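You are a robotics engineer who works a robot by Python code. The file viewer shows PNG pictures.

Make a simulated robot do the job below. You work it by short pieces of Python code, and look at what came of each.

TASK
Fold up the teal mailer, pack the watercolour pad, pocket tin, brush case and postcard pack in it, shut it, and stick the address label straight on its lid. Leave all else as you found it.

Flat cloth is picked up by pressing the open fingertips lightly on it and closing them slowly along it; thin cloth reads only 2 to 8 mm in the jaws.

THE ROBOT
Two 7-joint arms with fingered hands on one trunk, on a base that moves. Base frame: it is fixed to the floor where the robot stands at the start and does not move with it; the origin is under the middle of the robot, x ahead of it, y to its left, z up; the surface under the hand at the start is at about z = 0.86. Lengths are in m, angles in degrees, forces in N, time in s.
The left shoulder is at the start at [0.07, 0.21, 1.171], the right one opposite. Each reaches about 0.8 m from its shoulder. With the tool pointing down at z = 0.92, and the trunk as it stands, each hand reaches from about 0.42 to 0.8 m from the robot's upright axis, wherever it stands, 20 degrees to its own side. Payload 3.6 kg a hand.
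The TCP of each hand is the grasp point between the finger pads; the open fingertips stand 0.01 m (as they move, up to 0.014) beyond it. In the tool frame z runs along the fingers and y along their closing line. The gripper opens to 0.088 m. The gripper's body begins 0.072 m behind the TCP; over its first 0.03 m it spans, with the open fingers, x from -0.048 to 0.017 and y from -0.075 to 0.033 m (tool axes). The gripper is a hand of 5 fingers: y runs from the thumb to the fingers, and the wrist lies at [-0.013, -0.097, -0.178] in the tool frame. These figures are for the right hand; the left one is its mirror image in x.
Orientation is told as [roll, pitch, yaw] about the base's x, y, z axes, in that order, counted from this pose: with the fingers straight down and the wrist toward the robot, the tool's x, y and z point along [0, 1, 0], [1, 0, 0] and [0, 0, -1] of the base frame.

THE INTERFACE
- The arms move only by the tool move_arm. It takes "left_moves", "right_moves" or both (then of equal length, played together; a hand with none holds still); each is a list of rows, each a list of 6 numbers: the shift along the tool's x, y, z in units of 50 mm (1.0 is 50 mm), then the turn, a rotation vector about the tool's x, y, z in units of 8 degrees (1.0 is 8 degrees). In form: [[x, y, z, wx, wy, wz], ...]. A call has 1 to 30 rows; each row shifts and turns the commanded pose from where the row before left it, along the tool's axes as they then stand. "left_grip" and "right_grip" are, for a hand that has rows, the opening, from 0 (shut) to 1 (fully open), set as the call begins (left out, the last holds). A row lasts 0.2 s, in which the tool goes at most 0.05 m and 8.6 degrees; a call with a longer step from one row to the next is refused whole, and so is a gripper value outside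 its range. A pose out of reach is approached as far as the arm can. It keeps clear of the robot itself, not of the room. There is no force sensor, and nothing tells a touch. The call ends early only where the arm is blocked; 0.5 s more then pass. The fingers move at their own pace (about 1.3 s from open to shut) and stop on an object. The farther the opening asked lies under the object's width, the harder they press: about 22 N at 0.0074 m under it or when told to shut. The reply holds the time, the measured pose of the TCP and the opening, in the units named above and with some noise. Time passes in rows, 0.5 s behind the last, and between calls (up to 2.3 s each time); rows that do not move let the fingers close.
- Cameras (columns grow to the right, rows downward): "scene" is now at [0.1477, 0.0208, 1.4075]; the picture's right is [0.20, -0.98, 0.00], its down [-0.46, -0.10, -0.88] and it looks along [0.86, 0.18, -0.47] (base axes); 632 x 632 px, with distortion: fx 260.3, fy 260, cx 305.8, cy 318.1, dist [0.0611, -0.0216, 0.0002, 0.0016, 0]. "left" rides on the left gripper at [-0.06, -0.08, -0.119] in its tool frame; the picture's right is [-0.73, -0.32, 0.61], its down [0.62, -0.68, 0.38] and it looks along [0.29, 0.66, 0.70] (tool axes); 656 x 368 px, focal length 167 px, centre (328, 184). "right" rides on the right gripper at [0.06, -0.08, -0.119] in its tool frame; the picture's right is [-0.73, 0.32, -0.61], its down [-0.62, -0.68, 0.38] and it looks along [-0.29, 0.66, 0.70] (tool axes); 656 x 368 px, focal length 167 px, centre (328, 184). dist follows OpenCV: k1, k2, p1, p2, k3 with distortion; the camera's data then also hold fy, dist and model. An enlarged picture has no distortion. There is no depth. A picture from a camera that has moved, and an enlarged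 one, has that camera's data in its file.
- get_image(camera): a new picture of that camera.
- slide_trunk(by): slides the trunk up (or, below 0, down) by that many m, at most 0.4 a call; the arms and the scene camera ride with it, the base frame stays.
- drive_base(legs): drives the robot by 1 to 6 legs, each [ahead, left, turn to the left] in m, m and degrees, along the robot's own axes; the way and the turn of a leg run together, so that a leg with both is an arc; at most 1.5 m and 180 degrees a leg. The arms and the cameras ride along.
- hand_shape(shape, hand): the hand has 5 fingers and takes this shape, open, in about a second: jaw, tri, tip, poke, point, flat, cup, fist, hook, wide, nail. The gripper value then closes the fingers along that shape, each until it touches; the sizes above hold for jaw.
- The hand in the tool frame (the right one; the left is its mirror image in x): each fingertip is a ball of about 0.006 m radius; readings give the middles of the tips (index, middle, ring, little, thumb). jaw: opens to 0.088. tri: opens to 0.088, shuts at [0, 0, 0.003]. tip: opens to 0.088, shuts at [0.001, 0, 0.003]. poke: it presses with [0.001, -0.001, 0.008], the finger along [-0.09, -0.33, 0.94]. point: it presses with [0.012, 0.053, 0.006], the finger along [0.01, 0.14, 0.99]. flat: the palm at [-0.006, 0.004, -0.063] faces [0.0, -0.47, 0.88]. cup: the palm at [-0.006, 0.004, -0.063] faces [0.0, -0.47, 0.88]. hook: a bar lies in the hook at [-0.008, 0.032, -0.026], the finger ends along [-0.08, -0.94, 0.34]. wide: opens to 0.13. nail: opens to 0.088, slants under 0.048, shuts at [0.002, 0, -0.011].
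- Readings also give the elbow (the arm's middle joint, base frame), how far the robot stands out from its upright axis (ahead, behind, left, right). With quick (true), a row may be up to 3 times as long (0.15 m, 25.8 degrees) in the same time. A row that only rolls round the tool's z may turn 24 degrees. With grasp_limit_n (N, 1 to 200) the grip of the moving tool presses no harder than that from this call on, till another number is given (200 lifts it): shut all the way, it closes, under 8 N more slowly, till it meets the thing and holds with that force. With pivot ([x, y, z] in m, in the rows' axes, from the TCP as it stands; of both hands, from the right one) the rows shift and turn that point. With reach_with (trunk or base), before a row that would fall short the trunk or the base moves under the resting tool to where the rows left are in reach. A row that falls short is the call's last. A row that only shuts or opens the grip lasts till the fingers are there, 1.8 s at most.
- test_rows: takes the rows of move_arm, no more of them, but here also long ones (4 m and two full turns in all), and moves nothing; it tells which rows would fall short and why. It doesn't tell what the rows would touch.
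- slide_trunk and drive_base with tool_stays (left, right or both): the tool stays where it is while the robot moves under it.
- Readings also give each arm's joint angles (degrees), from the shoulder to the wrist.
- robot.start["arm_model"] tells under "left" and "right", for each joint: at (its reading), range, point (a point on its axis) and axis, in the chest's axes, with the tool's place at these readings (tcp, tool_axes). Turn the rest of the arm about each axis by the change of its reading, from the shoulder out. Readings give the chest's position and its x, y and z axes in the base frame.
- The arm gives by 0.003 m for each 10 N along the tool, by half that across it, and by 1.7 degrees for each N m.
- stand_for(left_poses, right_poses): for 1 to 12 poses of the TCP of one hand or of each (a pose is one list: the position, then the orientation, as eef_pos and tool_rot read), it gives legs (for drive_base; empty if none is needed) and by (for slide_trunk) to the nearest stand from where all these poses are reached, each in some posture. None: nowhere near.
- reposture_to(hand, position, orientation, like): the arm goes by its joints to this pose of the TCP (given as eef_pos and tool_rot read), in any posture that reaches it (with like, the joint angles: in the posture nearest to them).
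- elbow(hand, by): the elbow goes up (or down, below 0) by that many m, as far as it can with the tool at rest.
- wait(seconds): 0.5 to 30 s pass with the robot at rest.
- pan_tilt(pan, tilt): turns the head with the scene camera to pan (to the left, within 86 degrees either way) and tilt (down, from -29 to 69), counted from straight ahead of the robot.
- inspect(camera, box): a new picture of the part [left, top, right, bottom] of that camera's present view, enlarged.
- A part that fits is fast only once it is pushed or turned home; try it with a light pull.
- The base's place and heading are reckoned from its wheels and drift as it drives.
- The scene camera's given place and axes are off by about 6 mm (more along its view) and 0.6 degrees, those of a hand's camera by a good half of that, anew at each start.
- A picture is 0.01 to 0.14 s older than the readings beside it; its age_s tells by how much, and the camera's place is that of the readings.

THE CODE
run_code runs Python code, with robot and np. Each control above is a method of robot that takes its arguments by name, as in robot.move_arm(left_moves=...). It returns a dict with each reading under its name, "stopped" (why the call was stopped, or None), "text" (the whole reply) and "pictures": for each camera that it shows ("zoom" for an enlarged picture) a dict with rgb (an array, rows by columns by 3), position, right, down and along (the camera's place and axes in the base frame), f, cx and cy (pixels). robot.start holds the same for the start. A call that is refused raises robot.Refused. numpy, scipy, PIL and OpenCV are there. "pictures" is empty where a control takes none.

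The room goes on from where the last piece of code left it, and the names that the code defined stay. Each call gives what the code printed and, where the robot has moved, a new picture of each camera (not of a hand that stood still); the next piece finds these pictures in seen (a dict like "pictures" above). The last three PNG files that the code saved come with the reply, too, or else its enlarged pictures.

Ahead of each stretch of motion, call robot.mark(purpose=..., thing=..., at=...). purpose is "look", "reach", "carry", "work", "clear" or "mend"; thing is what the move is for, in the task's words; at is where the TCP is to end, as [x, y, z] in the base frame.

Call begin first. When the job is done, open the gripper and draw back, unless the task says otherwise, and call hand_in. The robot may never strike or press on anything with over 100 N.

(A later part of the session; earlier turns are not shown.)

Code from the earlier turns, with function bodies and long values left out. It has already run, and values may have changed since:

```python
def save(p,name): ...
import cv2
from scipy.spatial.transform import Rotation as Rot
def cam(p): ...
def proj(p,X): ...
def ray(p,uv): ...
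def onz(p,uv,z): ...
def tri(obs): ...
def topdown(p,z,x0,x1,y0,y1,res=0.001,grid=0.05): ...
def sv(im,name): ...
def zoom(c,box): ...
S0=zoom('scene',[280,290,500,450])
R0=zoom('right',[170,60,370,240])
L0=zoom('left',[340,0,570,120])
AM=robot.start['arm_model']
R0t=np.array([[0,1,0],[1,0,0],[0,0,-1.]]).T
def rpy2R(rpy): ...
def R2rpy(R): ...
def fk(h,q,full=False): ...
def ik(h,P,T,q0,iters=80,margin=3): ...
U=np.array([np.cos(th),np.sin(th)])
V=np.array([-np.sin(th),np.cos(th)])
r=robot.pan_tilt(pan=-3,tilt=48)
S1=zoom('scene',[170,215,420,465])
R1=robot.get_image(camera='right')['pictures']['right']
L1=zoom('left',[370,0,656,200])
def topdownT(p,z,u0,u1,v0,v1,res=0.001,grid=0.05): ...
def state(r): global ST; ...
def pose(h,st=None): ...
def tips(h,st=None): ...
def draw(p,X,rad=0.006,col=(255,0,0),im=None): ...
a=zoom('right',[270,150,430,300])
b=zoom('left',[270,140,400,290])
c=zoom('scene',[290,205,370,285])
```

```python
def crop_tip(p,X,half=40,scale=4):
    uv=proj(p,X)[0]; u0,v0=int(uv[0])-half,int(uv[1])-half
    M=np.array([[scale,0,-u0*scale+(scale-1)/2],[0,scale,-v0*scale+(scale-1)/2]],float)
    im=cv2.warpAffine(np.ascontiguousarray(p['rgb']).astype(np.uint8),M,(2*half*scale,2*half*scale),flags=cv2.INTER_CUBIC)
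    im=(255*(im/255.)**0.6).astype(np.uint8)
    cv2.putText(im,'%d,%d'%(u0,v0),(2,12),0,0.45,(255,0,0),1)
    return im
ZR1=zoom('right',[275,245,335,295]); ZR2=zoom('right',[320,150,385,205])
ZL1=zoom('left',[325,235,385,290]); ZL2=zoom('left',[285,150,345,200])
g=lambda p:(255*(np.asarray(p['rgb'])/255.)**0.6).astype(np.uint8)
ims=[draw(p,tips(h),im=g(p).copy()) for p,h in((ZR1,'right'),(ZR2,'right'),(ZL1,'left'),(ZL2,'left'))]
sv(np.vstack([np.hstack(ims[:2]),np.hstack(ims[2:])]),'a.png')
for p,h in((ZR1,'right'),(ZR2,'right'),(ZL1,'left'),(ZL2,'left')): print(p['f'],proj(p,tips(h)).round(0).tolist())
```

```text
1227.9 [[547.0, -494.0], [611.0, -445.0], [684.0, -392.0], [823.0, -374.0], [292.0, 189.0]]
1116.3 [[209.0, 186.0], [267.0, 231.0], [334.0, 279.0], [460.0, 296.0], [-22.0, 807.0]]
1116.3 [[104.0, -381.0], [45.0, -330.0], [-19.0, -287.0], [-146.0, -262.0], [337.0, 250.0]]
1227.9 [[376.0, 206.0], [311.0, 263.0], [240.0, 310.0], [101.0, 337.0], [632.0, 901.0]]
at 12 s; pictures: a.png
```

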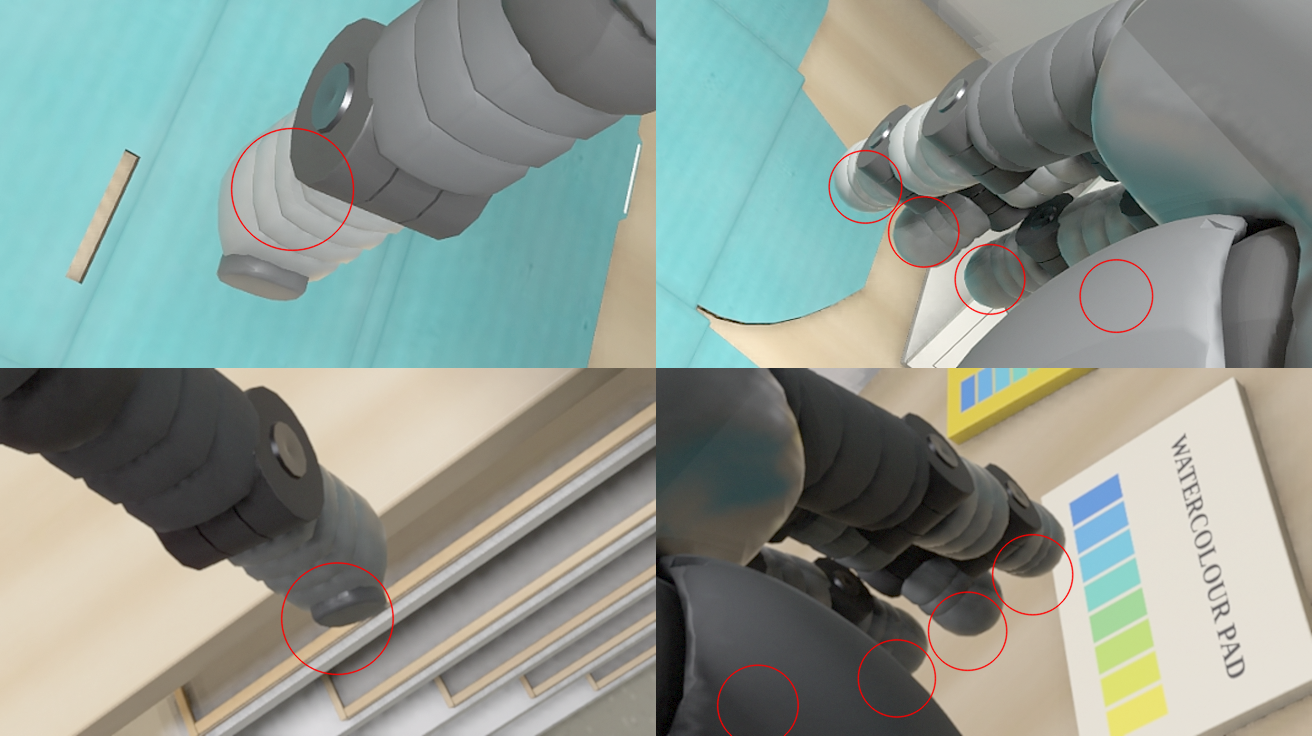

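```python
from scipy.optimize import least_squares
from scipy.spatial import cKDTree
def teal(p):
    a=np.asarray(p['rgb']).astype(float); 
    return (a[...,1]+a[...,2])/2/(a[...,0]+8)
def contour(p,thr=1.28):
    t=cv2.GaussianBlur(teal(p).astype(np.float32),(0,0),0.6); s=3
    T=cv2.resize(t,None,fx=s,fy=s,interpolation=cv2.INTER_CUBIC)
    m=(T>thr).astype(np.uint8); cs,_=cv2.findContours(m,cv2.RETR_EXTERNAL,cv2.CHAIN_APPROX_NONE)
    c=max(cs,key=cv2.contourArea)[:,0,:].astype(float); c=(c+0.5)/s-0.5
    H,W=t.shape; return c[(c[:,0]>3)&(c[:,1]>3)&(c[:,0]<W-4)&(c[:,1]<H-4)]
CAL={'scene':np.zeros(6),'right':np.zeros(6),'left':np.zeros(6)}
def corr(p,x):
    c,R,K,d=cam(p); q=dict(p)
    q['position']=c+x[:3]@R; Rn=Rot.from_rotvec(x[3:]).as_matrix()@R
    q['right'],q['down'],q['along']=Rn; return q
def toT(X): X=np.atleast_2d(X); return np.c_[X[:,:2]@U,X[:,:2]@V,X[:,2]]
def fromT(Y): Y=np.atleast_2d(np.array(Y,float)); return np.c_[Y[:,:1]*U+Y[:,1:2]*V,Y[:,2]]
RZ=zoom('right',[0,85,420,365])
views=[('scene',S1,contour(S1)),('right',RZ,contour(RZ)),('left',L1,contour(L1)),('scene',S0,contour(S0)),('right',R0,contour(R0)),('left',L0,contour(L0))]
im=np.full((840,880,3),255,np.uint8)
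for (n,p,c),col in zip(views,[(255,0,0),(0,160,0),(0,0,255),(255,150,150),(150,220,150),(150,150,255)]):
    T=toT(onz(p,c,0.86))
    for t in T: cv2.circle(im,(int((-0.05-t[1])/0.0008),int((1.12-t[0])/0.0008)),0,col,-1)
sv(im,'a.png')
```

```text
at 12 s; pictures: a.png
```

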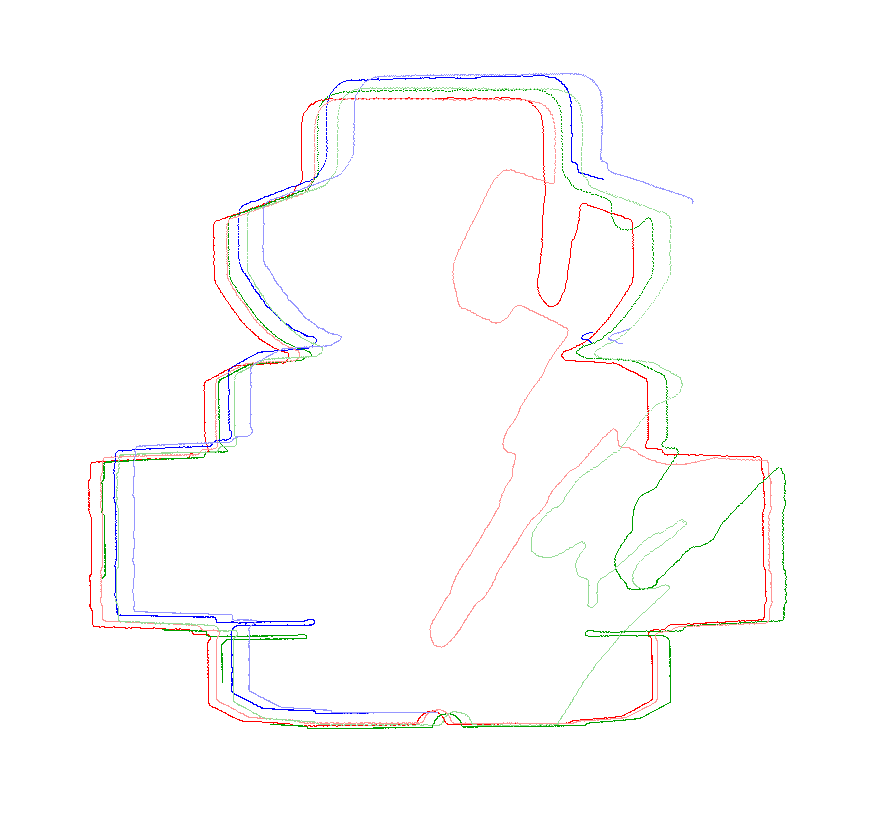

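```python
tR,tL=tips('right'),tips('left')
Zs=c if False else None
ZS1=zoom('scene',[290,205,370,285])
tipobs=[('right',ZR1,tR[4],(277,222)),('right',ZR2,tR[0],(211,177)),('right',ZR2,tR[1],(271,231)),('right',ZR2,tR[2],(342,275)),
 ('left',ZL1,tL[4],(334,190)),('left',ZL2,tL[0],(376,177)),('left',ZL2,tL[1],(311,235)),('left',ZL2,tL[2],(237,275)),
 ('scene',ZS1,tR[4],(301,560)),('scene',ZS1,tR[2],(345,313)),('scene',ZS1,tR[3],(404,254)),('scene',ZS1,tR[0],(235,320))]
idx={'scene':0,'right':6,'left':12}
def planar(x,k,sub=1):
    n,p,c=views[k]; X=onz(corr(p,x[idx[n]:idx[n]+6]),c[::sub],x[18])[:,:2]
    if k>=3:
        a=x[21]; X=(X-[0.3,-0.3])@np.array([[np.cos(a),np.sin(a)],[-np.sin(a),np.cos(a)]])+[0.3,-0.3]+x[19:21]
    return X
def mkpairs(x,gate):
    ref=planar(x,0); tree=cKDTree(ref); out=[]
    for k in range(1,6):
        X=planar(x,k,15); d,j=tree.query(X); ok=(d<gate)&(j>12)&(j<len(ref)-13)
        j=j[ok]; t=ref[j+12]-ref[j-12]; L=np.linalg.norm(t,axis=1); n=np.c_[-t[:,1],t[:,0]]/L[:,None]
        out.append((k,np.where(ok)[0],j,n))
    return out
def res(x,pairs):
    r=[]
    for n,s,a in(('scene',0.006,0.6),('right',0.0035,0.35),('left',0.0035,0.35)):
        r+=list(x[idx[n]:idx[n]+3]/s)+list(x[idx[n]+3:idx[n]+6]/np.radians(a))
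    r+=[(x[18]-0.862)/0.005,x[19]/0.02,x[20]/0.02,x[21]/0.02]
    for n,p,X,uv in tipobs:
        q=corr(p,x[idx[n]:idx[n]+6]); dist=np.linalg.norm(X-q['position'])
        r+=list((proj(q,X)[0]-uv)/p['f']*dist/(0.0015 if n=='scene' else 0.0008))
    ref=planar(x,0)
    for k,i,j,n in pairs:
        e=((planar(x,k,15)[i]-ref[j])*n).sum(1)/0.001
        r+=list(np.sign(e)*np.sqrt(np.log1p(e*e))/np.sqrt(max(1,len(e)/25)))
    return np.array(r)
x=np.zeros(22); x[18]=0.862; x[20]=0.01
x=least_squares(res,x,args=([],),x_scale=0.005).x
for gate in(0.015,0.012,0.008,0.005,0.004,0.003):
    pr=mkpairs(x,gate); s=least_squares(res,x,args=(pr,),x_scale=0.005,max_nfev=15); x=s.x
for n in idx: print(n,x[idx[n]:idx[n]+3],np.degrees(x[idx[n]+3:idx[n]+6])); CAL[n]=x[idx[n]:idx[n]+6].copy()
print(x[18:],s.cost); print(np.sqrt(np.diag(np.linalg.inv(s.jac.T@s.jac)))[18:]); print(s.fun[22:46].round(1))
im=np.full((840,880,3),255,np.uint8)
for k,col in enumerate([(255,0,0),(0,160,0),(0,0,255),(255,150,150),(150,220,150),(150,150,255)]):
    X=planar(x,k); T=toT(np.c_[X,np.zeros(len(X))])
    for t in T: cv2.circle(im,(int((-0.05-t[1])/0.0008),int((1.12-t[0])/0.0008)),0,col,-1)
sv(im,'a.png'); XBA=x.copy()
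```

```text
scene [ 0.0099 -0.002   0.0018] [-0.0009 -0.5013  0.1713]
right [-0.0003 -0.0002  0.0054] [ 0.1761 -0.1584  0.1806]
left [-0.0004  0.0045 -0.0026] [ 0.2026 -0.2904 -0.3996]
[ 0.8597 -0.0003  0.0021  0.0143] 24.997620547718853
[0.0013 0.0007 0.0008 0.0013]
[ 0.5 -0.9 -0.3  1.3 -0.4 -0.2 -1.1  0.8  0.1  0.1 -0.6 -0.7 -0.4 -0.9  0.5  0.5 -0.3  0.2 -0.1 -0.7  0.  -0.5  0.4  0.2]
at 12 s; pictures: a.png
```

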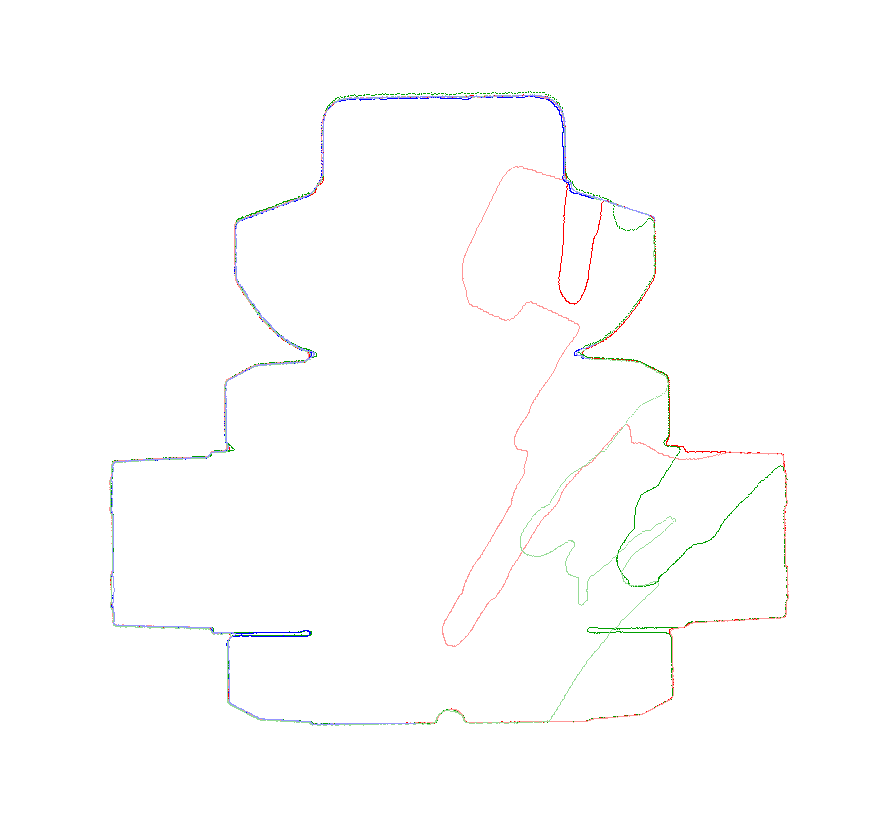

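```python
def Z(c,box): return corr(zoom(c,box),CAL[c])
def G(c): return corr(robot.get_image(camera=c)['pictures'][c],CAL[c])
th=np.radians(24.7); U=np.array([np.cos(th),np.sin(th)]); V=np.array([-np.sin(th),np.cos(th)])
a=Z('scene',[180,285,310,415]); sv(topdownT(a,0.8605,0.48,0.85,-0.47,-0.12,res=0.0004,grid=0.02),'a.png')
a=Z('scene',[295,275,425,405]); sv(topdownT(a,0.8605,0.48,0.85,-0.72,-0.37,res=0.0004,grid=0.02),'b.png')
a=Z('scene',[228,215,368,355]); sv(topdownT(a,0.8605,0.74,1.10,-0.62,-0.21,res=0.00045,grid=0.02),'c.png')
```

```text
at 12 s; pictures: a.png, b.png, c.png
```

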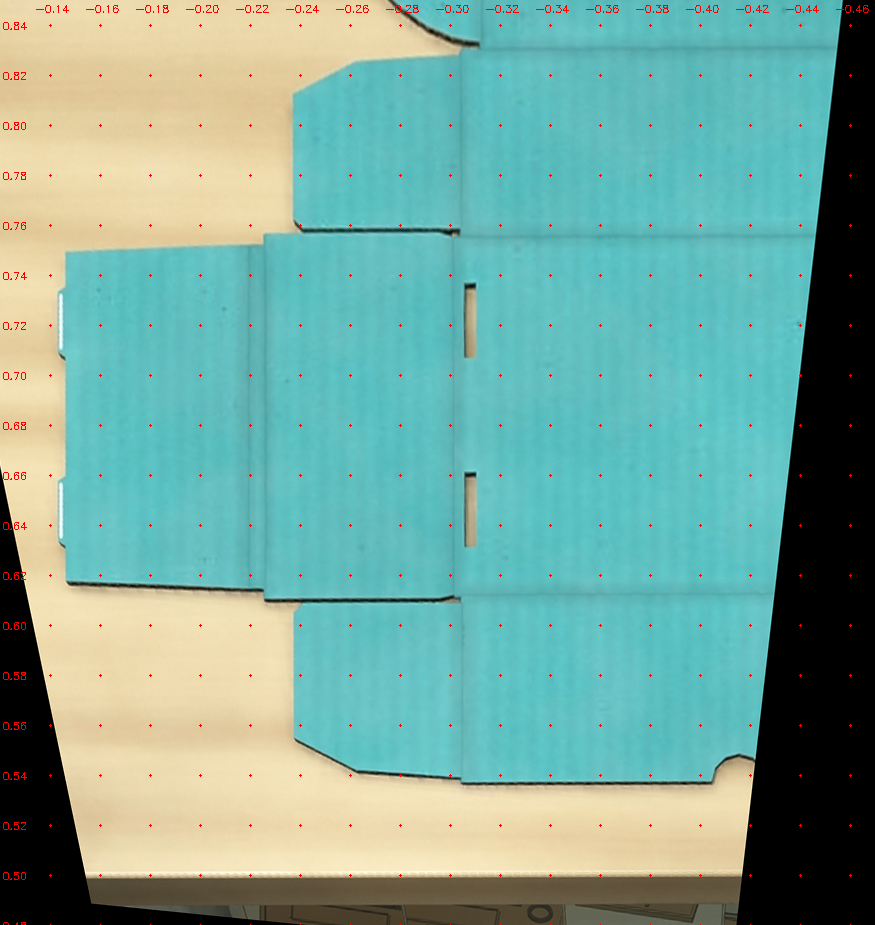

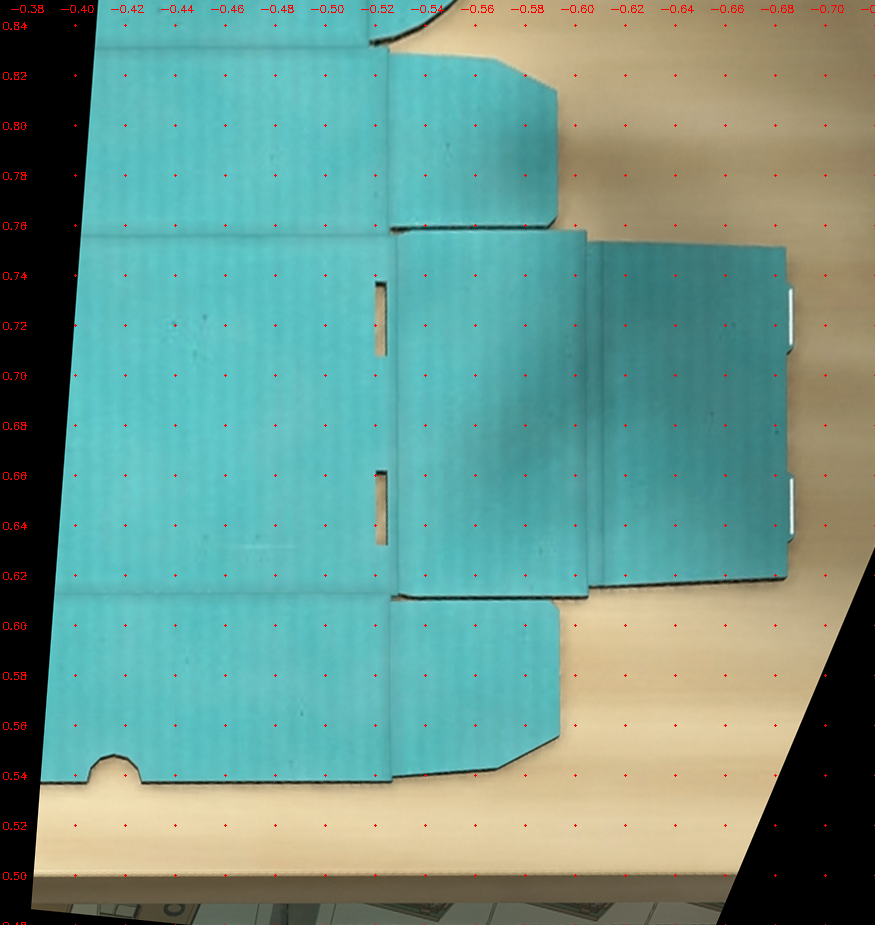

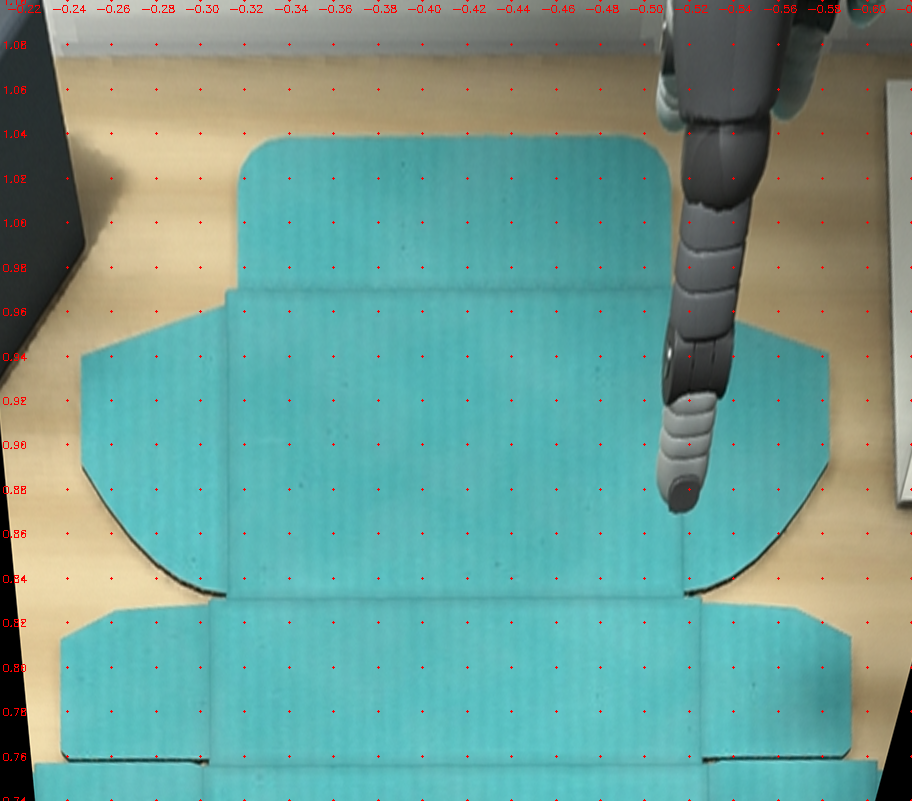

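```python
def RT():
    return np.array([[U[0],V[0],0],[U[1],V[1],0],[0,0,1.]])
def Rx(a): return Rot.from_euler('x',a,degrees=True).as_matrix()
def Ry(a): return Rot.from_euler('y',a,degrees=True).as_matrix()
def Rz(a): return Rot.from_euler('z',a,degrees=True).as_matrix()
def O(yaw=0,pitch=0,roll=0): return Rz(yaw)@Ry(pitch)@Rx(roll)@R0t     # in table frame
def poseT(h,st=None):
    p,R=pose(h,st); return RT().T@p,RT().T@R
def tipsT(h,st=None): return tips(h,st)@RT()
def chestT(dz=0,du=0,dv=0):
    return RT().T@np.array(ST['chest position'])+[du,dv,dz], RT().T@np.array(ST['chest axes']).T
rng=np.random.default_rng(0)
def ikT(h,p,R,q0=None,dz=0,du=0,dv=0,**k):
    c,C=chestT(dz,du,dv); q0=ST[h+'_joint angles'] if q0 is None else q0
    q,e=ik(h,C.T@(np.array(p)-c),C.T@R,q0,**k)
    el=C@fk(h,q,True)[2][3]+c
    return q,e,el
def margin(h,q):
    rg=np.array(AM[h]['range']); return min((q-rg[:,0]).min(),(rg[:,1]-q).min())
print(chestT(),poseT('right')[0],poseT('left')[0])
tests=[('right',(0.66,-0.46,0.87),(30,0,0)),('right',(0.55,-0.46,0.87),(45,0,0)),('right',(0.55,-0.53,0.89),(90,0,0)),('right',(0.55,-0.53,1.0),(90,0,0)),('right',(0.55,-0.70,0.87),(90,-20,0)),
 ('right',(0.44,-0.46,0.85),(45,-50,0)),('right',(0.50,-0.58,0.85),(10,-50,0)),('right',(0.90,-0.45,0.86),(10,0,0)),('right',(0.62,-0.45,1.14),(10,-20,0)),
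 ('left',(0.55,-0.30,0.89),(-90,0,0)),('left',(0.55,-0.30,1.0),(-90,0,0)),('left',(0.68,-0.36,0.87),(-45,0,0)),('left',(0.55,-0.42,0.87),(-70,0,0)),('left',(0.50,-0.24,0.85),(-10,-50,0))]
for h,p,o in tests:
    s=''
    for dz,du in((0,0),(0.1,0),(0.2,0),(0.1,-0.08)):
        q,e,el=ikT(h,p,O(*o),dz=dz,du=du,margin=8); s+=' | %.3f %s'%(e,el.round(2))
    print(h,p,o,s)
```

```text
(array([ 0.1269, -0.3568,  1.1714]), array([[ 0.9989,  0.0476,  0.0024],
       [-0.0476,  0.9989,  0.0009],
       [-0.0023, -0.001 ,  1.    ]])) [ 0.6707 -0.4593  1.082 ] [0.5626 0.004  1.108 ]
right (0.66, -0.46, 0.87) (30, 0, 0)  | 0.000 [ 0.43 -0.75  1.14] | 0.000 [ 0.44 -0.73  1.19] | 0.000 [ 0.43 -0.69  1.24] | 0.000 [ 0.38 -0.68  1.19]
right (0.55, -0.46, 0.87) (45, 0, 0)  | 0.000 [ 0.39 -0.8   1.14] | 0.000 [ 0.4  -0.78  1.19] | 0.000 [ 0.4  -0.74  1.23] | 0.000 [ 0.35 -0.74  1.2 ]
right (0.55, -0.53, 0.89) (90, 0, 0)  | 0.000 [ 0.36 -0.82  1.14] | 0.000 [ 0.38 -0.8   1.21] | 0.000 [ 0.39 -0.77  1.25] | 0.000 [ 0.33 -0.76  1.18]
right (0.55, -0.53, 1.0) (90, 0, 0)  | 0.000 [ 0.35 -0.83  1.17] | 0.000 [ 0.36 -0.82  1.24] | 0.000 [ 0.37 -0.81  1.31] | 0.000 [ 0.32 -0.79  1.23]
right (0.55, -0.7, 0.87) (90, -20, 0)  | 0.000 [ 0.3  -0.85  1.12] | 0.000 [ 0.32 -0.83  1.17] | 0.024 [ 0.33 -0.8   1.22] | 0.021 [ 0.29 -0.79  1.16]
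right (0.44, -0.46, 0.85) (45, -50, 0)  | 0.000 [ 0.21 -0.84  1.03] | 0.000 [ 0.25 -0.81  1.09] | 0.000 [ 0.26 -0.76  1.14] | 0.000 [ 0.21 -0.8   1.09]
right (0.5, -0.58, 0.85) (10, -50, 0)  | 0.000 [ 0.26 -0.85  1.07] | 0.000 [ 0.25 -0.82  1.1 ] | 0.000 [ 0.25 -0.77  1.14] | 0.000 [ 0.24 -0.8   1.12]
right (0.9, -0.45, 0.86) (10, 0, 0)  | 0.038 [ 0.49 -0.56  1.11] | 0.061 [ 0.47 -0.54  1.16] | 0.102 [ 0.45 -0.53  1.22] | 0.127 [ 0.39 -0.53  1.16]
right (0.62, -0.45, 1.14) (10, -20, 0)  | 0.000 [ 0.4  -0.77  1.27] | 0.000 [ 0.41 -0.77  1.31] | 0.000 [ 0.42 -0.77  1.35] | 0.000 [ 0.35 -0.75  1.3 ]
left (0.55, -0.3, 0.89) (-90, 0, 0)  | 0.104 [0.36 0.1  1.25] | 0.145 [0.4  0.06 1.38] | 0.202 [0.42 0.04 1.48] | 0.163 [0.33 0.04 1.39]
left (0.55, -0.3, 1.0) (-90, 0, 0)  | 0.000 [0.42 0.02 1.3 ] | 0.098 [0.36 0.1  1.36] | 0.133 [0.4  0.06 1.48] | 0.094 [0.33 0.04 1.4 ]
left (0.68, -0.36, 0.87) (-45, 0, 0)  | 0.147 [0.42 0.04 1.28] | 0.209 [0.42 0.04 1.37] | 0.280 [0.42 0.05 1.47] | 0.252 [0.33 0.06 1.37]
left (0.55, -0.42, 0.87) (-70, 0, 0)  | 0.156 [0.41 0.05 1.28] | 0.212 [0.41 0.05 1.37] | 0.274 [0.43 0.03 1.48] | 0.239 [0.33 0.05 1.38]
left (0.5, -0.24, 0.85) (-10, -50, 0)  | 0.000 [0.13 0.04 0.94] | 0.000 [ 0.11 -0.02  1.01] | 0.000 [ 0.09 -0.21  1.09] | 0.189 [0.33 0.06 1.36]
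at 12 s; pictures: none, as the robot has not moved
```

```python
def best(h,p,R,n=25,**k):
    rg=np.array(AM[h]['range']); out=[]
    for i in range(n):
        q,e,el=ikT(h,p,R,q0=rg[:,0]+rng.random(7)*(rg[:,1]-rg[:,0]),**k)
        if e<1e-3: out.append((margin(h,q),q,el))
    out.sort(key=lambda t:-t[0]); return out
for h,p,o in [('left',(0.55,-0.30,0.89),(-90,0,0)),('left',(0.68,-0.36,0.87),(-45,0,0)),('right',(0.68,-0.46,0.87),(45,0,0)),('right',(0.55,-0.46,0.87),(90,0,0))]:
    print(h,p,o)
    for m,q,el in best(h,p,O(*o),dz=0.05)[:5]: print('   ',round(m),q.round(),el.round(2))
```

```text
left (0.55, -0.3, 0.89) (-90, 0, 0)
    21 [ 48.  45. -66. 109.  81. -60. -35.] [0.4  0.04 1.07]
    21 [ 48.  45. -66. 109.  81. -60. -35.] [0.4  0.04 1.07]
    8 [  34.   38.  -47.  109. -107.   73.  142.] [0.37 0.01 1.02]
    6 [ 105.   34. -141.  109.  -47.   15.  124.] [ 0.47 -0.01  1.27]
    4 [ 30.  35. -42. 109.  70. -77. -39.] [0.36 0.   1.01]
left (0.68, -0.36, 0.87) (-45, 0, 0)
    17 [  94.   20. -130.   88.   58.  -21.   55.] [ 0.5  -0.08  1.23]
    14 [  96.   19. -133.   88.   57.  -20.   58.] [ 0.51 -0.09  1.23]
    9 [ 33.  12. -36.  88.  32. -72.  -6.] [ 0.39 -0.11  0.98]
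    8 [ 100.   15. -139.   88.   52.  -15.   68.] [ 0.51 -0.1   1.25]
    5 [ 101.   13. -142.   88.   49.  -13.   74.] [ 0.51 -0.11  1.26]
right (0.68, -0.46, 0.87) (45, 0, 0)
    45 [ 73.  36. -97.  88.  69. -36.  12.] [ 0.43 -0.74  1.14]
    19 [ 42.  27. -49.  88.  52. -62.  -7.] [ 0.38 -0.7   1.02]
    16 [ 39.  25. -44.  88.  49. -65. -10.] [ 0.37 -0.69  1.01]
    10 [  83.   34. -112.   88. -107.   28. -162.] [ 0.44 -0.73  1.18]
    9 [ 33.  18. -32.  88.  43. -72. -17.] [ 0.36 -0.66  0.99]
right (0.55, -0.46, 0.87) (90, 0, 0)
    39 [  79.   44. -108.  103.  -76.   37.  132.] [ 0.41 -0.78  1.17]
    37 [ 71.  45. -97. 103. -82.  44. 134.] [ 0.4  -0.78  1.14]
    28 [ 59.  45. -81. 103.  91. -53. -45.] [ 0.38 -0.78  1.1 ]
    25 [  89.   41. -122.  103.  -65.   29.  127.] [ 0.42 -0.76  1.2 ]
    22 [ 51.  44. -71. 103.  86. -59. -45.] [ 0.37 -0.77  1.08]
at 12 s; pictures: none, as the robot has not moved
```

```python
from scipy.spatial.transform import Slerp
CMD={h:poseT(h) for h in('left','right')}
def path(h,wps,step=0.04,ang=7.0,n=None,start=None,ease=True):
    """wps: list of (p,R[,step]) in table frame -> list of poses, one per row"""
    p0,Rr=start or CMD[h]; P=[np.array(p0,float)];Rs=[Rr];s=[0.]
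    for w in wps:
        p=np.array(w[0],float); R=w[1] if w[1] is not None else Rs[-1]; st=w[2] if len(w)>2 else step
        c=max(np.linalg.norm(p-P[-1])/st,np.degrees(Rot.from_matrix(Rs[-1].T@R).magnitude())/ang,1e-6)
        P.append(p);Rs.append(R);s.append(s[-1]+c)
    P=np.array(P); s=np.array(s); sl=Slerp(s,Rot.from_matrix(np.array(Rs)))
    N=n or int(np.ceil(s[-1]-1e-6))+(1 if ease and s[-1]>2.5 else 0); N=max(N,1)
    w=np.ones(N)
    if ease and N>=4 and N-1>=s[-1]-1e-6: w[0]=w[-1]=0.5
    t=np.minimum(np.cumsum(w)/w.sum()*s[-1],s[-1])
    return [(np.array([np.interp(x,s,P[:,k]) for k in range(3)]),sl(x).as_matrix()) for x in t]
def rows(h,ps,start=None):
    p,R=start or CMD[h]; out=[]
    for q,Q in ps:
        out.append([float(v) for v in np.r_[R.T@(q-p)/0.05,np.degrees(Rot.from_matrix(R.T@Q).as_rotvec())/8]]); p,R=q,Q
    return out
def both(L,Rw,**k):
    a=path('left',L,**k) if L else None; b=path('right',Rw,**k) if Rw else None
    if a and b:
        n=max(len(a),len(b)); a=path('left',L,n=n,**k); b=path('right',Rw,n=n,**k)
    return a,b
def report(hs=('left','right')):
    for h in hs:
        p,R=poseT(h); e=Rot.from_matrix(R@CMD[h][1].T).as_rotvec()
        print(h,'p',p,'err mm',((p-CMD[h][0])*1e3).round(1),'rot',np.degrees(e).round(1),'w',ST[h+'_width'],'q',np.round(ST[h+'_joint angles']).astype(int).tolist(),'elb',(RT().T@ST[h+'_elbow']).round(2))
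def test(L=None,Rw=None,**k):
    a,b=both(L,Rw,**k); kw={}
    for nm,ps in(('left',a),('right',b)):
        if ps:
            if len(ps)>30: ps=[ps[int(round(i))] for i in np.linspace(0,len(ps)-1,30)]
            kw[nm+'_moves']=rows(nm,ps)
    r=robot.test_rows(**kw); print('TEST',len(a or b),'rows:',r['text'][:900]); return r
def play(a,b,lg=None,rg=None,quiet=False,**extra):
    n=len(a or b); nch=int(np.ceil(n/30)); cuts=np.linspace(0,n,nch+1).round().astype(int)
    for i,j in zip(cuts[:-1],cuts[1:]):
        kw=dict(extra)
        if a: kw['left_moves']=rows('left',a[i:j])
        if b: kw['right_moves']=rows('right',b[i:j])
        if a and lg is not None: kw['left_grip']=float(lg)
        if b and rg is not None: kw['right_grip']=float(rg)
        r=robot.move_arm(**kw); state(r)
        if a: CMD['left']=a[j-1]
        if b: CMD['right']=b[j-1]
        if r['stopped']:
            print('STOPPED',r['stopped']); report()
            for h,z in(('left',a),('right',b)):
                if z: CMD[h]=poseT(h)
            return False
    if not quiet: report([h for h,z in(('left',a),('right',b)) if z])
    return True
def go(L=None,Rw=None,lg=None,rg=None,step=0.04,ang=7.0,quiet=False,**extra):
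    a,b=both(L,Rw,step=step,ang=ang); return play(a,b,lg,rg,quiet,**extra)
def mark(purpose,thing,pT): robot.mark(purpose=purpose,thing=thing,at=[round(float(v),3) for v in RT()@np.array(pT,float)])
def shape(s,h): state(robot.hand_shape(shape=s,hand=h)); print(h,s,ST[h+'_fingertips'],ST[h+'_width'])
def at(tip,R,off): return (np.array(tip,float)-R@np.array(off,float),R)
BC=np.array([0.684,-0.415,0.860])
R_=O(70,0,0)
test(Rw=[(BC+[0.035,0,0.05],R_),(BC+[0.035,0,0.01],R_),(BC+[0.035-0.142,0,0.01],R_)])
PTL=np.array([-0.012,0.053,0.0]); PTR=np.array([0.012,0.053,0.0])
for yaw,pit in((-50,-35),(-60,-30),(-35,-35),(-10,-35)):
  for tip in((0.37,-0.36,0.825),(0.52,-0.36,0.91),(0.49,-0.24,0.835)):
    p,R=at(tip,O(yaw,pit),PTL); o=best('left',p,R,n=10)
    print(yaw,pit,tip,[(round(m),q.round().astype(int).tolist(),el.round(2).tolist()) for m,q,el in o[:2]])
```

```text
TEST 16 rows: every row is in reach
right fingertips at the last pose, as now bent (base frame): [[0.689, -0.088, 0.868], [0.702, -0.086, 0.867], [0.716, -0.085, 0.87], [0.729, -0.086, 0.886], [0.701, -0.187, 0.869]]
-50 -35 (0.37, -0.36, 0.825) [(11, [151, 128, 133, 133, -66, -16, 77], [0.13, 0.08, 0.98]), (11, [35, 56, -120, 133, 108, 53, -80], [0.31, 0.09, 1.01])]
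-50 -35 (0.52, -0.36, 0.91) [(8, [61, 61, -109, 136, 142, 36, -84], [0.36, 0.1, 1.08]), (8, [5, 54, -46, 136, 5, -25, 35], [0.25, 0.08, 0.98])]
-50 -35 (0.49, -0.24, 0.835) [(21, [37, 78, -99, 123, -99, -26, 146], [0.27, 0.14, 1.09]), (21, [14, 77, -73, 123, 77, 21, -32], [0.25, 0.14, 1.08])]
-60 -30 (0.37, -0.36, 0.825) [(8, [162, 122, 129, 136, -23, -14, 41], [0.18, 0.1, 0.99]), (8, [26, 64, -101, 136, 121, 30, -92], [0.28, 0.11, 1.02])]
-60 -30 (0.52, -0.36, 0.91) [(11, [41, 64, -79, 133, 11, -18, 45], [0.33, 0.11, 1.06]), (11, [28, 62, -64, 133, -153, 20, -155], [0.31, 0.1, 1.03])]
-60 -30 (0.49, -0.24, 0.835) [(23, [37, 79, -91, 121, 46, 14, 2], [0.27, 0.14, 1.1]), (23, [13, 78, -63, 121, 23, 11, 23], [0.25, 0.14, 1.09])]
-35 -35 (0.37, -0.36, 0.825) [(11, [-23, 49, -65, 133, 103, 42, -96], [0.14, 0.06, 0.96]), (11, [-32, 45, -54, 133, 102, 34, -99], [0.1, 0.05, 0.96])]
-35 -35 (0.52, -0.36, 0.91) [(3, [83, 39, -141, 141, -36, -78, 114], [0.46, 0.02, 1.12]), (3, [35, 55, -88, 141, 146, 55, -99], [0.33, 0.08, 1.01])]
-35 -35 (0.49, -0.24, 0.835) [(14, [58, 71, -130, 130, 109, 52, -57], [0.31, 0.13, 1.09]), (14, [-37, 55, -19, 130, -60, -12, 90], [0.13, 0.1, 1.01])]
-10 -35 (0.37, -0.36, 0.825) [(18, [-47, 21, -50, 126, -98, -46, 85], [0.0, -0.05, 0.96]), (12, [-54, 14, -43, 126, -105, -36, 88], [-0.02, -0.08, 0.98])]
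-10 -35 (0.52, -0.36, 0.91) [(6, [-44, -17, -28, 138, -25, -27, -7], [0.02, -0.25, 0.95])]
-10 -35 (0.49, -0.24, 0.835) [(10, [5, 59, -80, 134, 119, 71, -81], [0.24, 0.1, 0.99]), (9, [8, 60, -84, 134, 119, 72, -80], [0.25, 0.1, 0.99])]
at 12 s; pictures: scene
```

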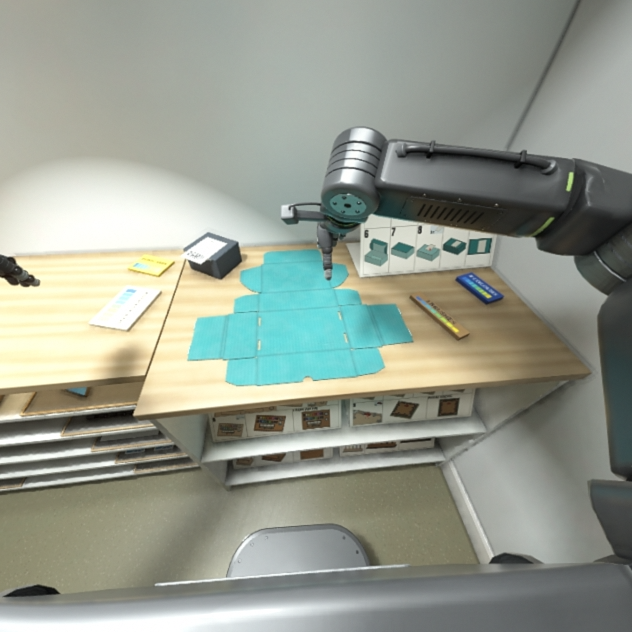

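```python
pH=BC+[0.035,0,0.016]
mark('reach','teal mailer',pH)
state(robot.slide_trunk(by=0.07)); CMD={h:poseT(h) for h in('left','right')}
R_=O(70,0,0)
go(Rw=[(BC+[0.035,0,0.06],R_),(pH,R_,0.025)])
print(tipsT('right'),ST['chest position'])
```

```text
right p [ 0.7163 -0.4158  0.877 ] err mm [-2.7 -0.8  1. ] rot [-0.3 -0.2 -0.1] w 0.0875 q [70, 21, -91, 62, 102, -44, -44] elb [ 0.46 -0.67  1.14]
[[ 0.7282 -0.3692  0.8743]
 [ 0.7419 -0.372   0.8736]
 [ 0.7548 -0.3775  0.8763]
 [ 0.7674 -0.3823  0.8928]
 [ 0.6989 -0.4631  0.8756]] [0.2646, -0.2716, 1.2401]
at 18 s; pictures: scene, right, left
```

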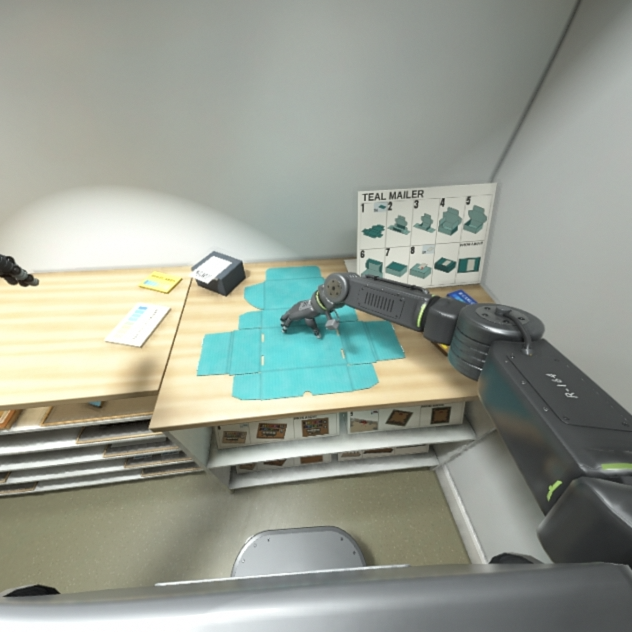

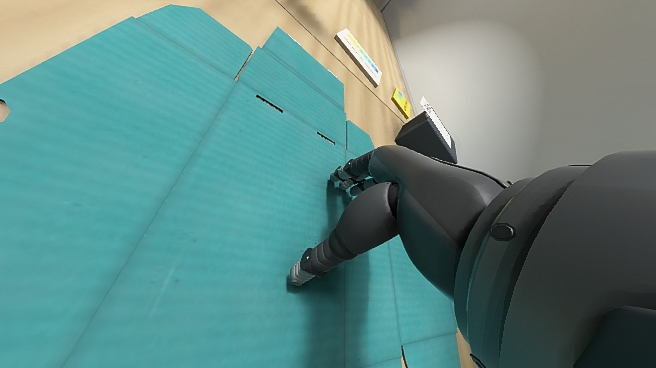

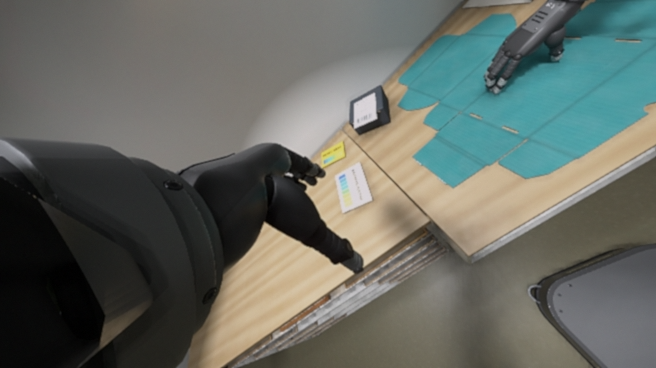

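```python
save(zoom('scene',[355,178,435,258]),'a.png'); save(zoom('scene',[405,180,500,290]),'b.png')
a=Z('scene',[265,265,365,365]); sv(draw(a,tips('right')),'c.png')
```

```text
at 18 s; pictures: a.png, b.png, c.png
```

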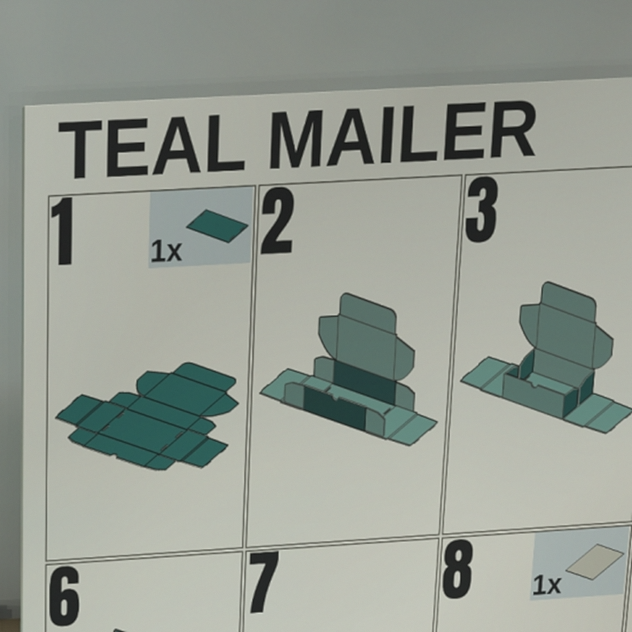

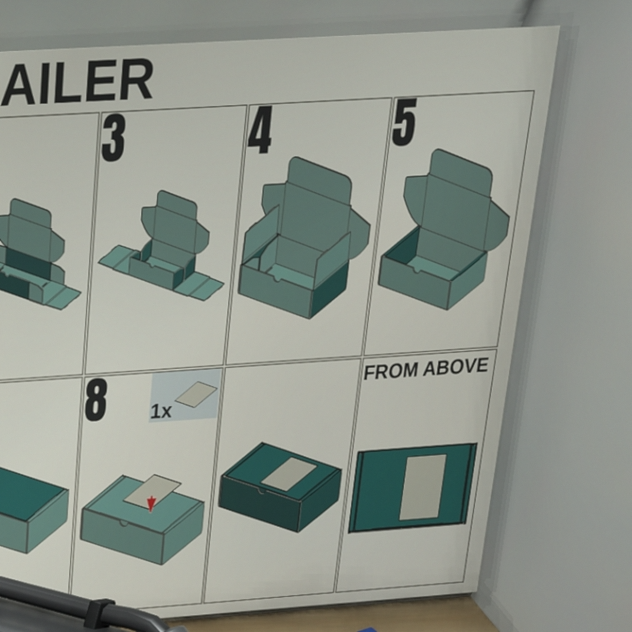

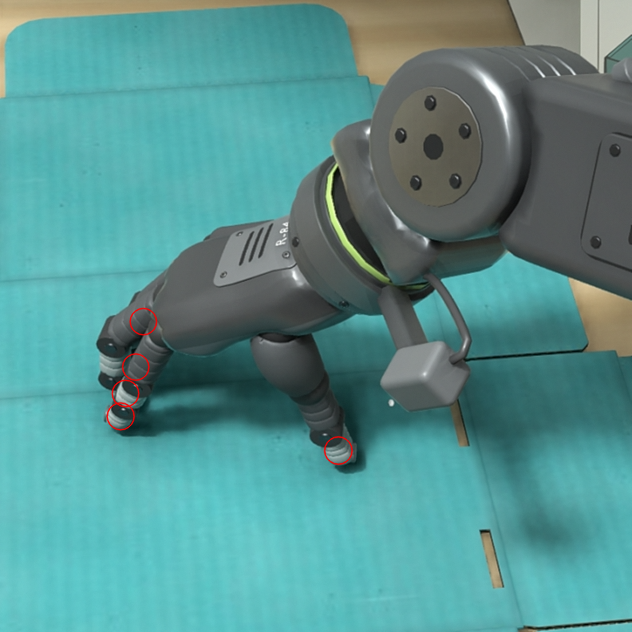

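```python
def sync(*hs):
    for h in hs or('left','right'): CMD[h]=poseT(h)
def touch(h,dirn,first,stepsz=0.002,maxd=0.02,lag=0.0012):
    p0,R=CMD[h]; m0=poseT(h)[0]; dirn=np.array(dirn,float); d=first; f0=np.array(ST[h+'_fingertips'])
    while d<=maxd+1e-9:
        w=[(p0+dirn*d,R)]
        go(L=w if h=='left' else None,Rw=w if h=='right' else None,step=0.012,quiet=True)
        got=(poseT(h)[0]-m0)@dirn; df=(np.array(ST[h+'_fingertips'])-f0)
        print('cmd %.1f got %.1f'%(d*1e3,got*1e3),'tips dz',(df[:,2]*1e3).round(1),'dy',(df[:,1]*1e3).round(1),'z',tipsT(h)[:,2].round(4))
        if d-got>lag or np.abs(df).max()>0.004: break
        d+=stepsz
sync()
mark('reach','teal mailer',BC+[0.035,0,0.008])
touch('right',(0,0,-1),0.006,maxd=0.014)
```

```text
cmd 6.0 got 5.9 tips dz [0. 0. 0. 0. 0.] dy [0. 0. 0. 0. 0.] z [0.8685 0.8677 0.8705 0.8869 0.8696]
cmd 8.0 got 5.0 tips dz [0. 0. 0. 0. 0.] dy [0. 0. 0. 0. 0.] z [0.8697 0.869  0.8718 0.8882 0.8701]
at 19 s; pictures: scene, right
```

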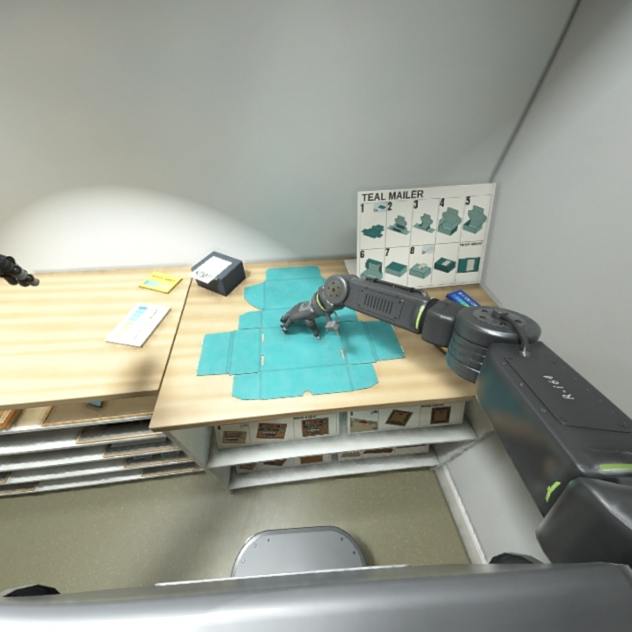

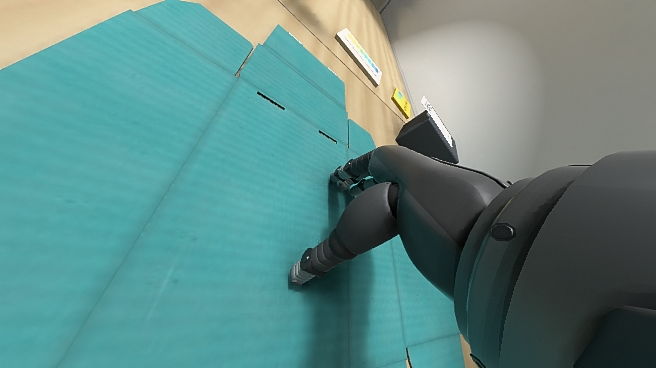

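```python
p,R=CMD['right']; pS=p+[-0.142,0,0]
mark('work','teal mailer',pS)
go(Rw=[(p+[-0.05,0,0],R)],step=0.015)
a=Z('scene',[170,240,430,500]); sv(topdownT(a,0.8605,0.38,1.08,-0.75,-0.05,res=0.001),'a.png')
```

```text
right p [ 0.6683 -0.4151  0.8715] err mm [2.  0.6 2.5] rot [ 0.5 -0.3 -0.2] w 0.0876 q [71, 29, -96, 78, 95, -38, -31] elb [ 0.44 -0.71  1.15]
at 20 s; pictures: scene, right, a.png
```

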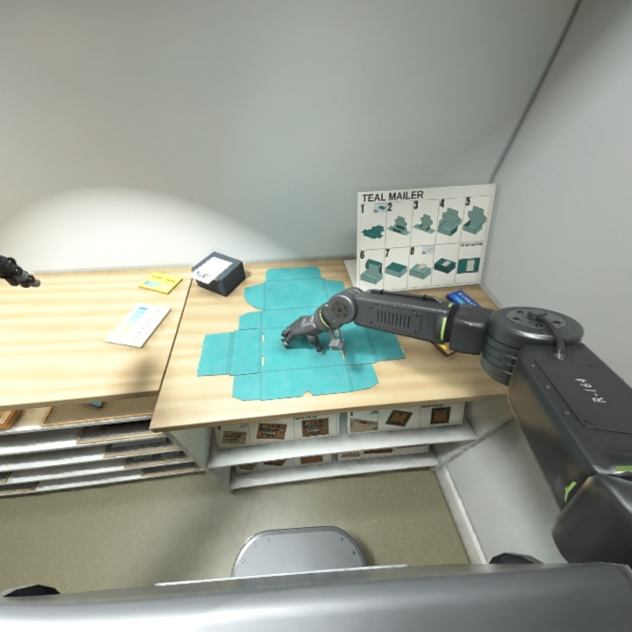

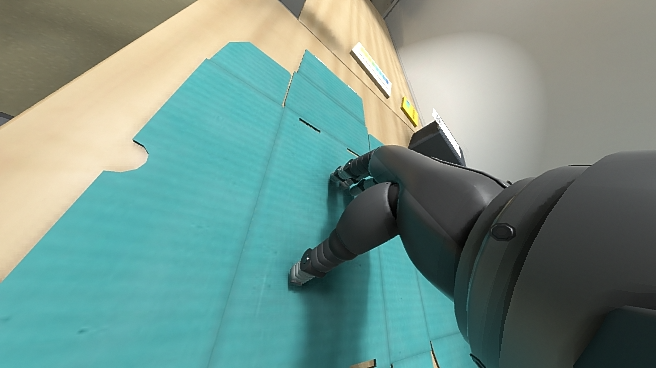

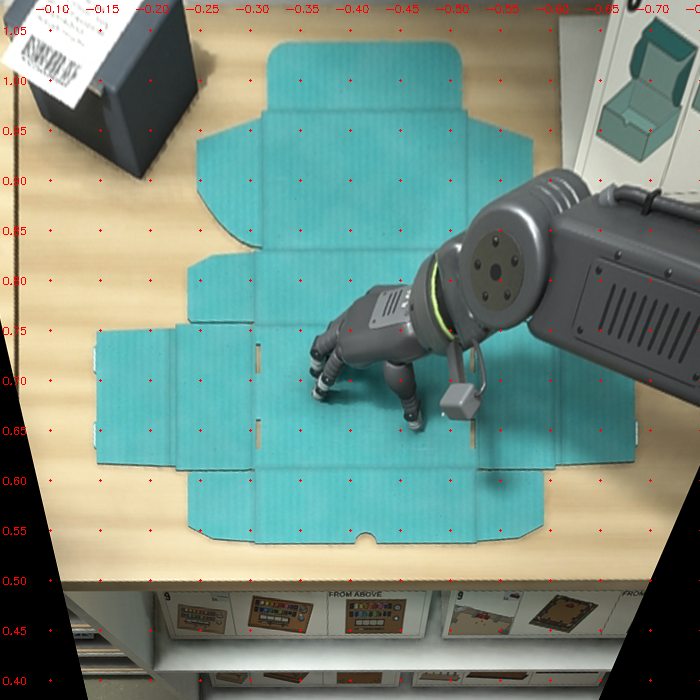

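```python
R_=O(85,8,0); pw=BC+[0.045,-0.075,0.03]
mark('mend','teal mailer',pw)
p,R=CMD['right']
go(Rw=[(p+[0.003,-0.003,0.015],R),(pw,R_)],step=0.03)
shape('flat','right'); sync('right'); print(tipsT('right')-BC)
a=Z('scene',[265,265,385,385]); sv(draw(a,tips('right')),'c.png')
```

```text
right p [ 0.7305 -0.4905  0.8878] err mm [ 1.5 -0.5 -2.2] rot [0.3 0.3 0.1] w 0.0875 q [72, 19, -87, 45, 109, -64, -70] elb [ 0.47 -0.65  1.15]
right flat [[0.0092, 0.0782, -0.0173], [-0.0088, 0.0839, -0.0116], [-0.0264, 0.0793, -0.0166], [-0.0453, 0.0611, -0.0271], [0.0418, 0.0448, -0.0388]] 0.0
[[ 0.0442  0.0049  0.0341]
 [ 0.0625  0.0082  0.0276]
 [ 0.0798  0.0028  0.0332]
 [ 0.0972 -0.0153  0.046 ]
 [ 0.0092 -0.0223  0.0601]]
at 23 s; pictures: scene, right, c.png
```

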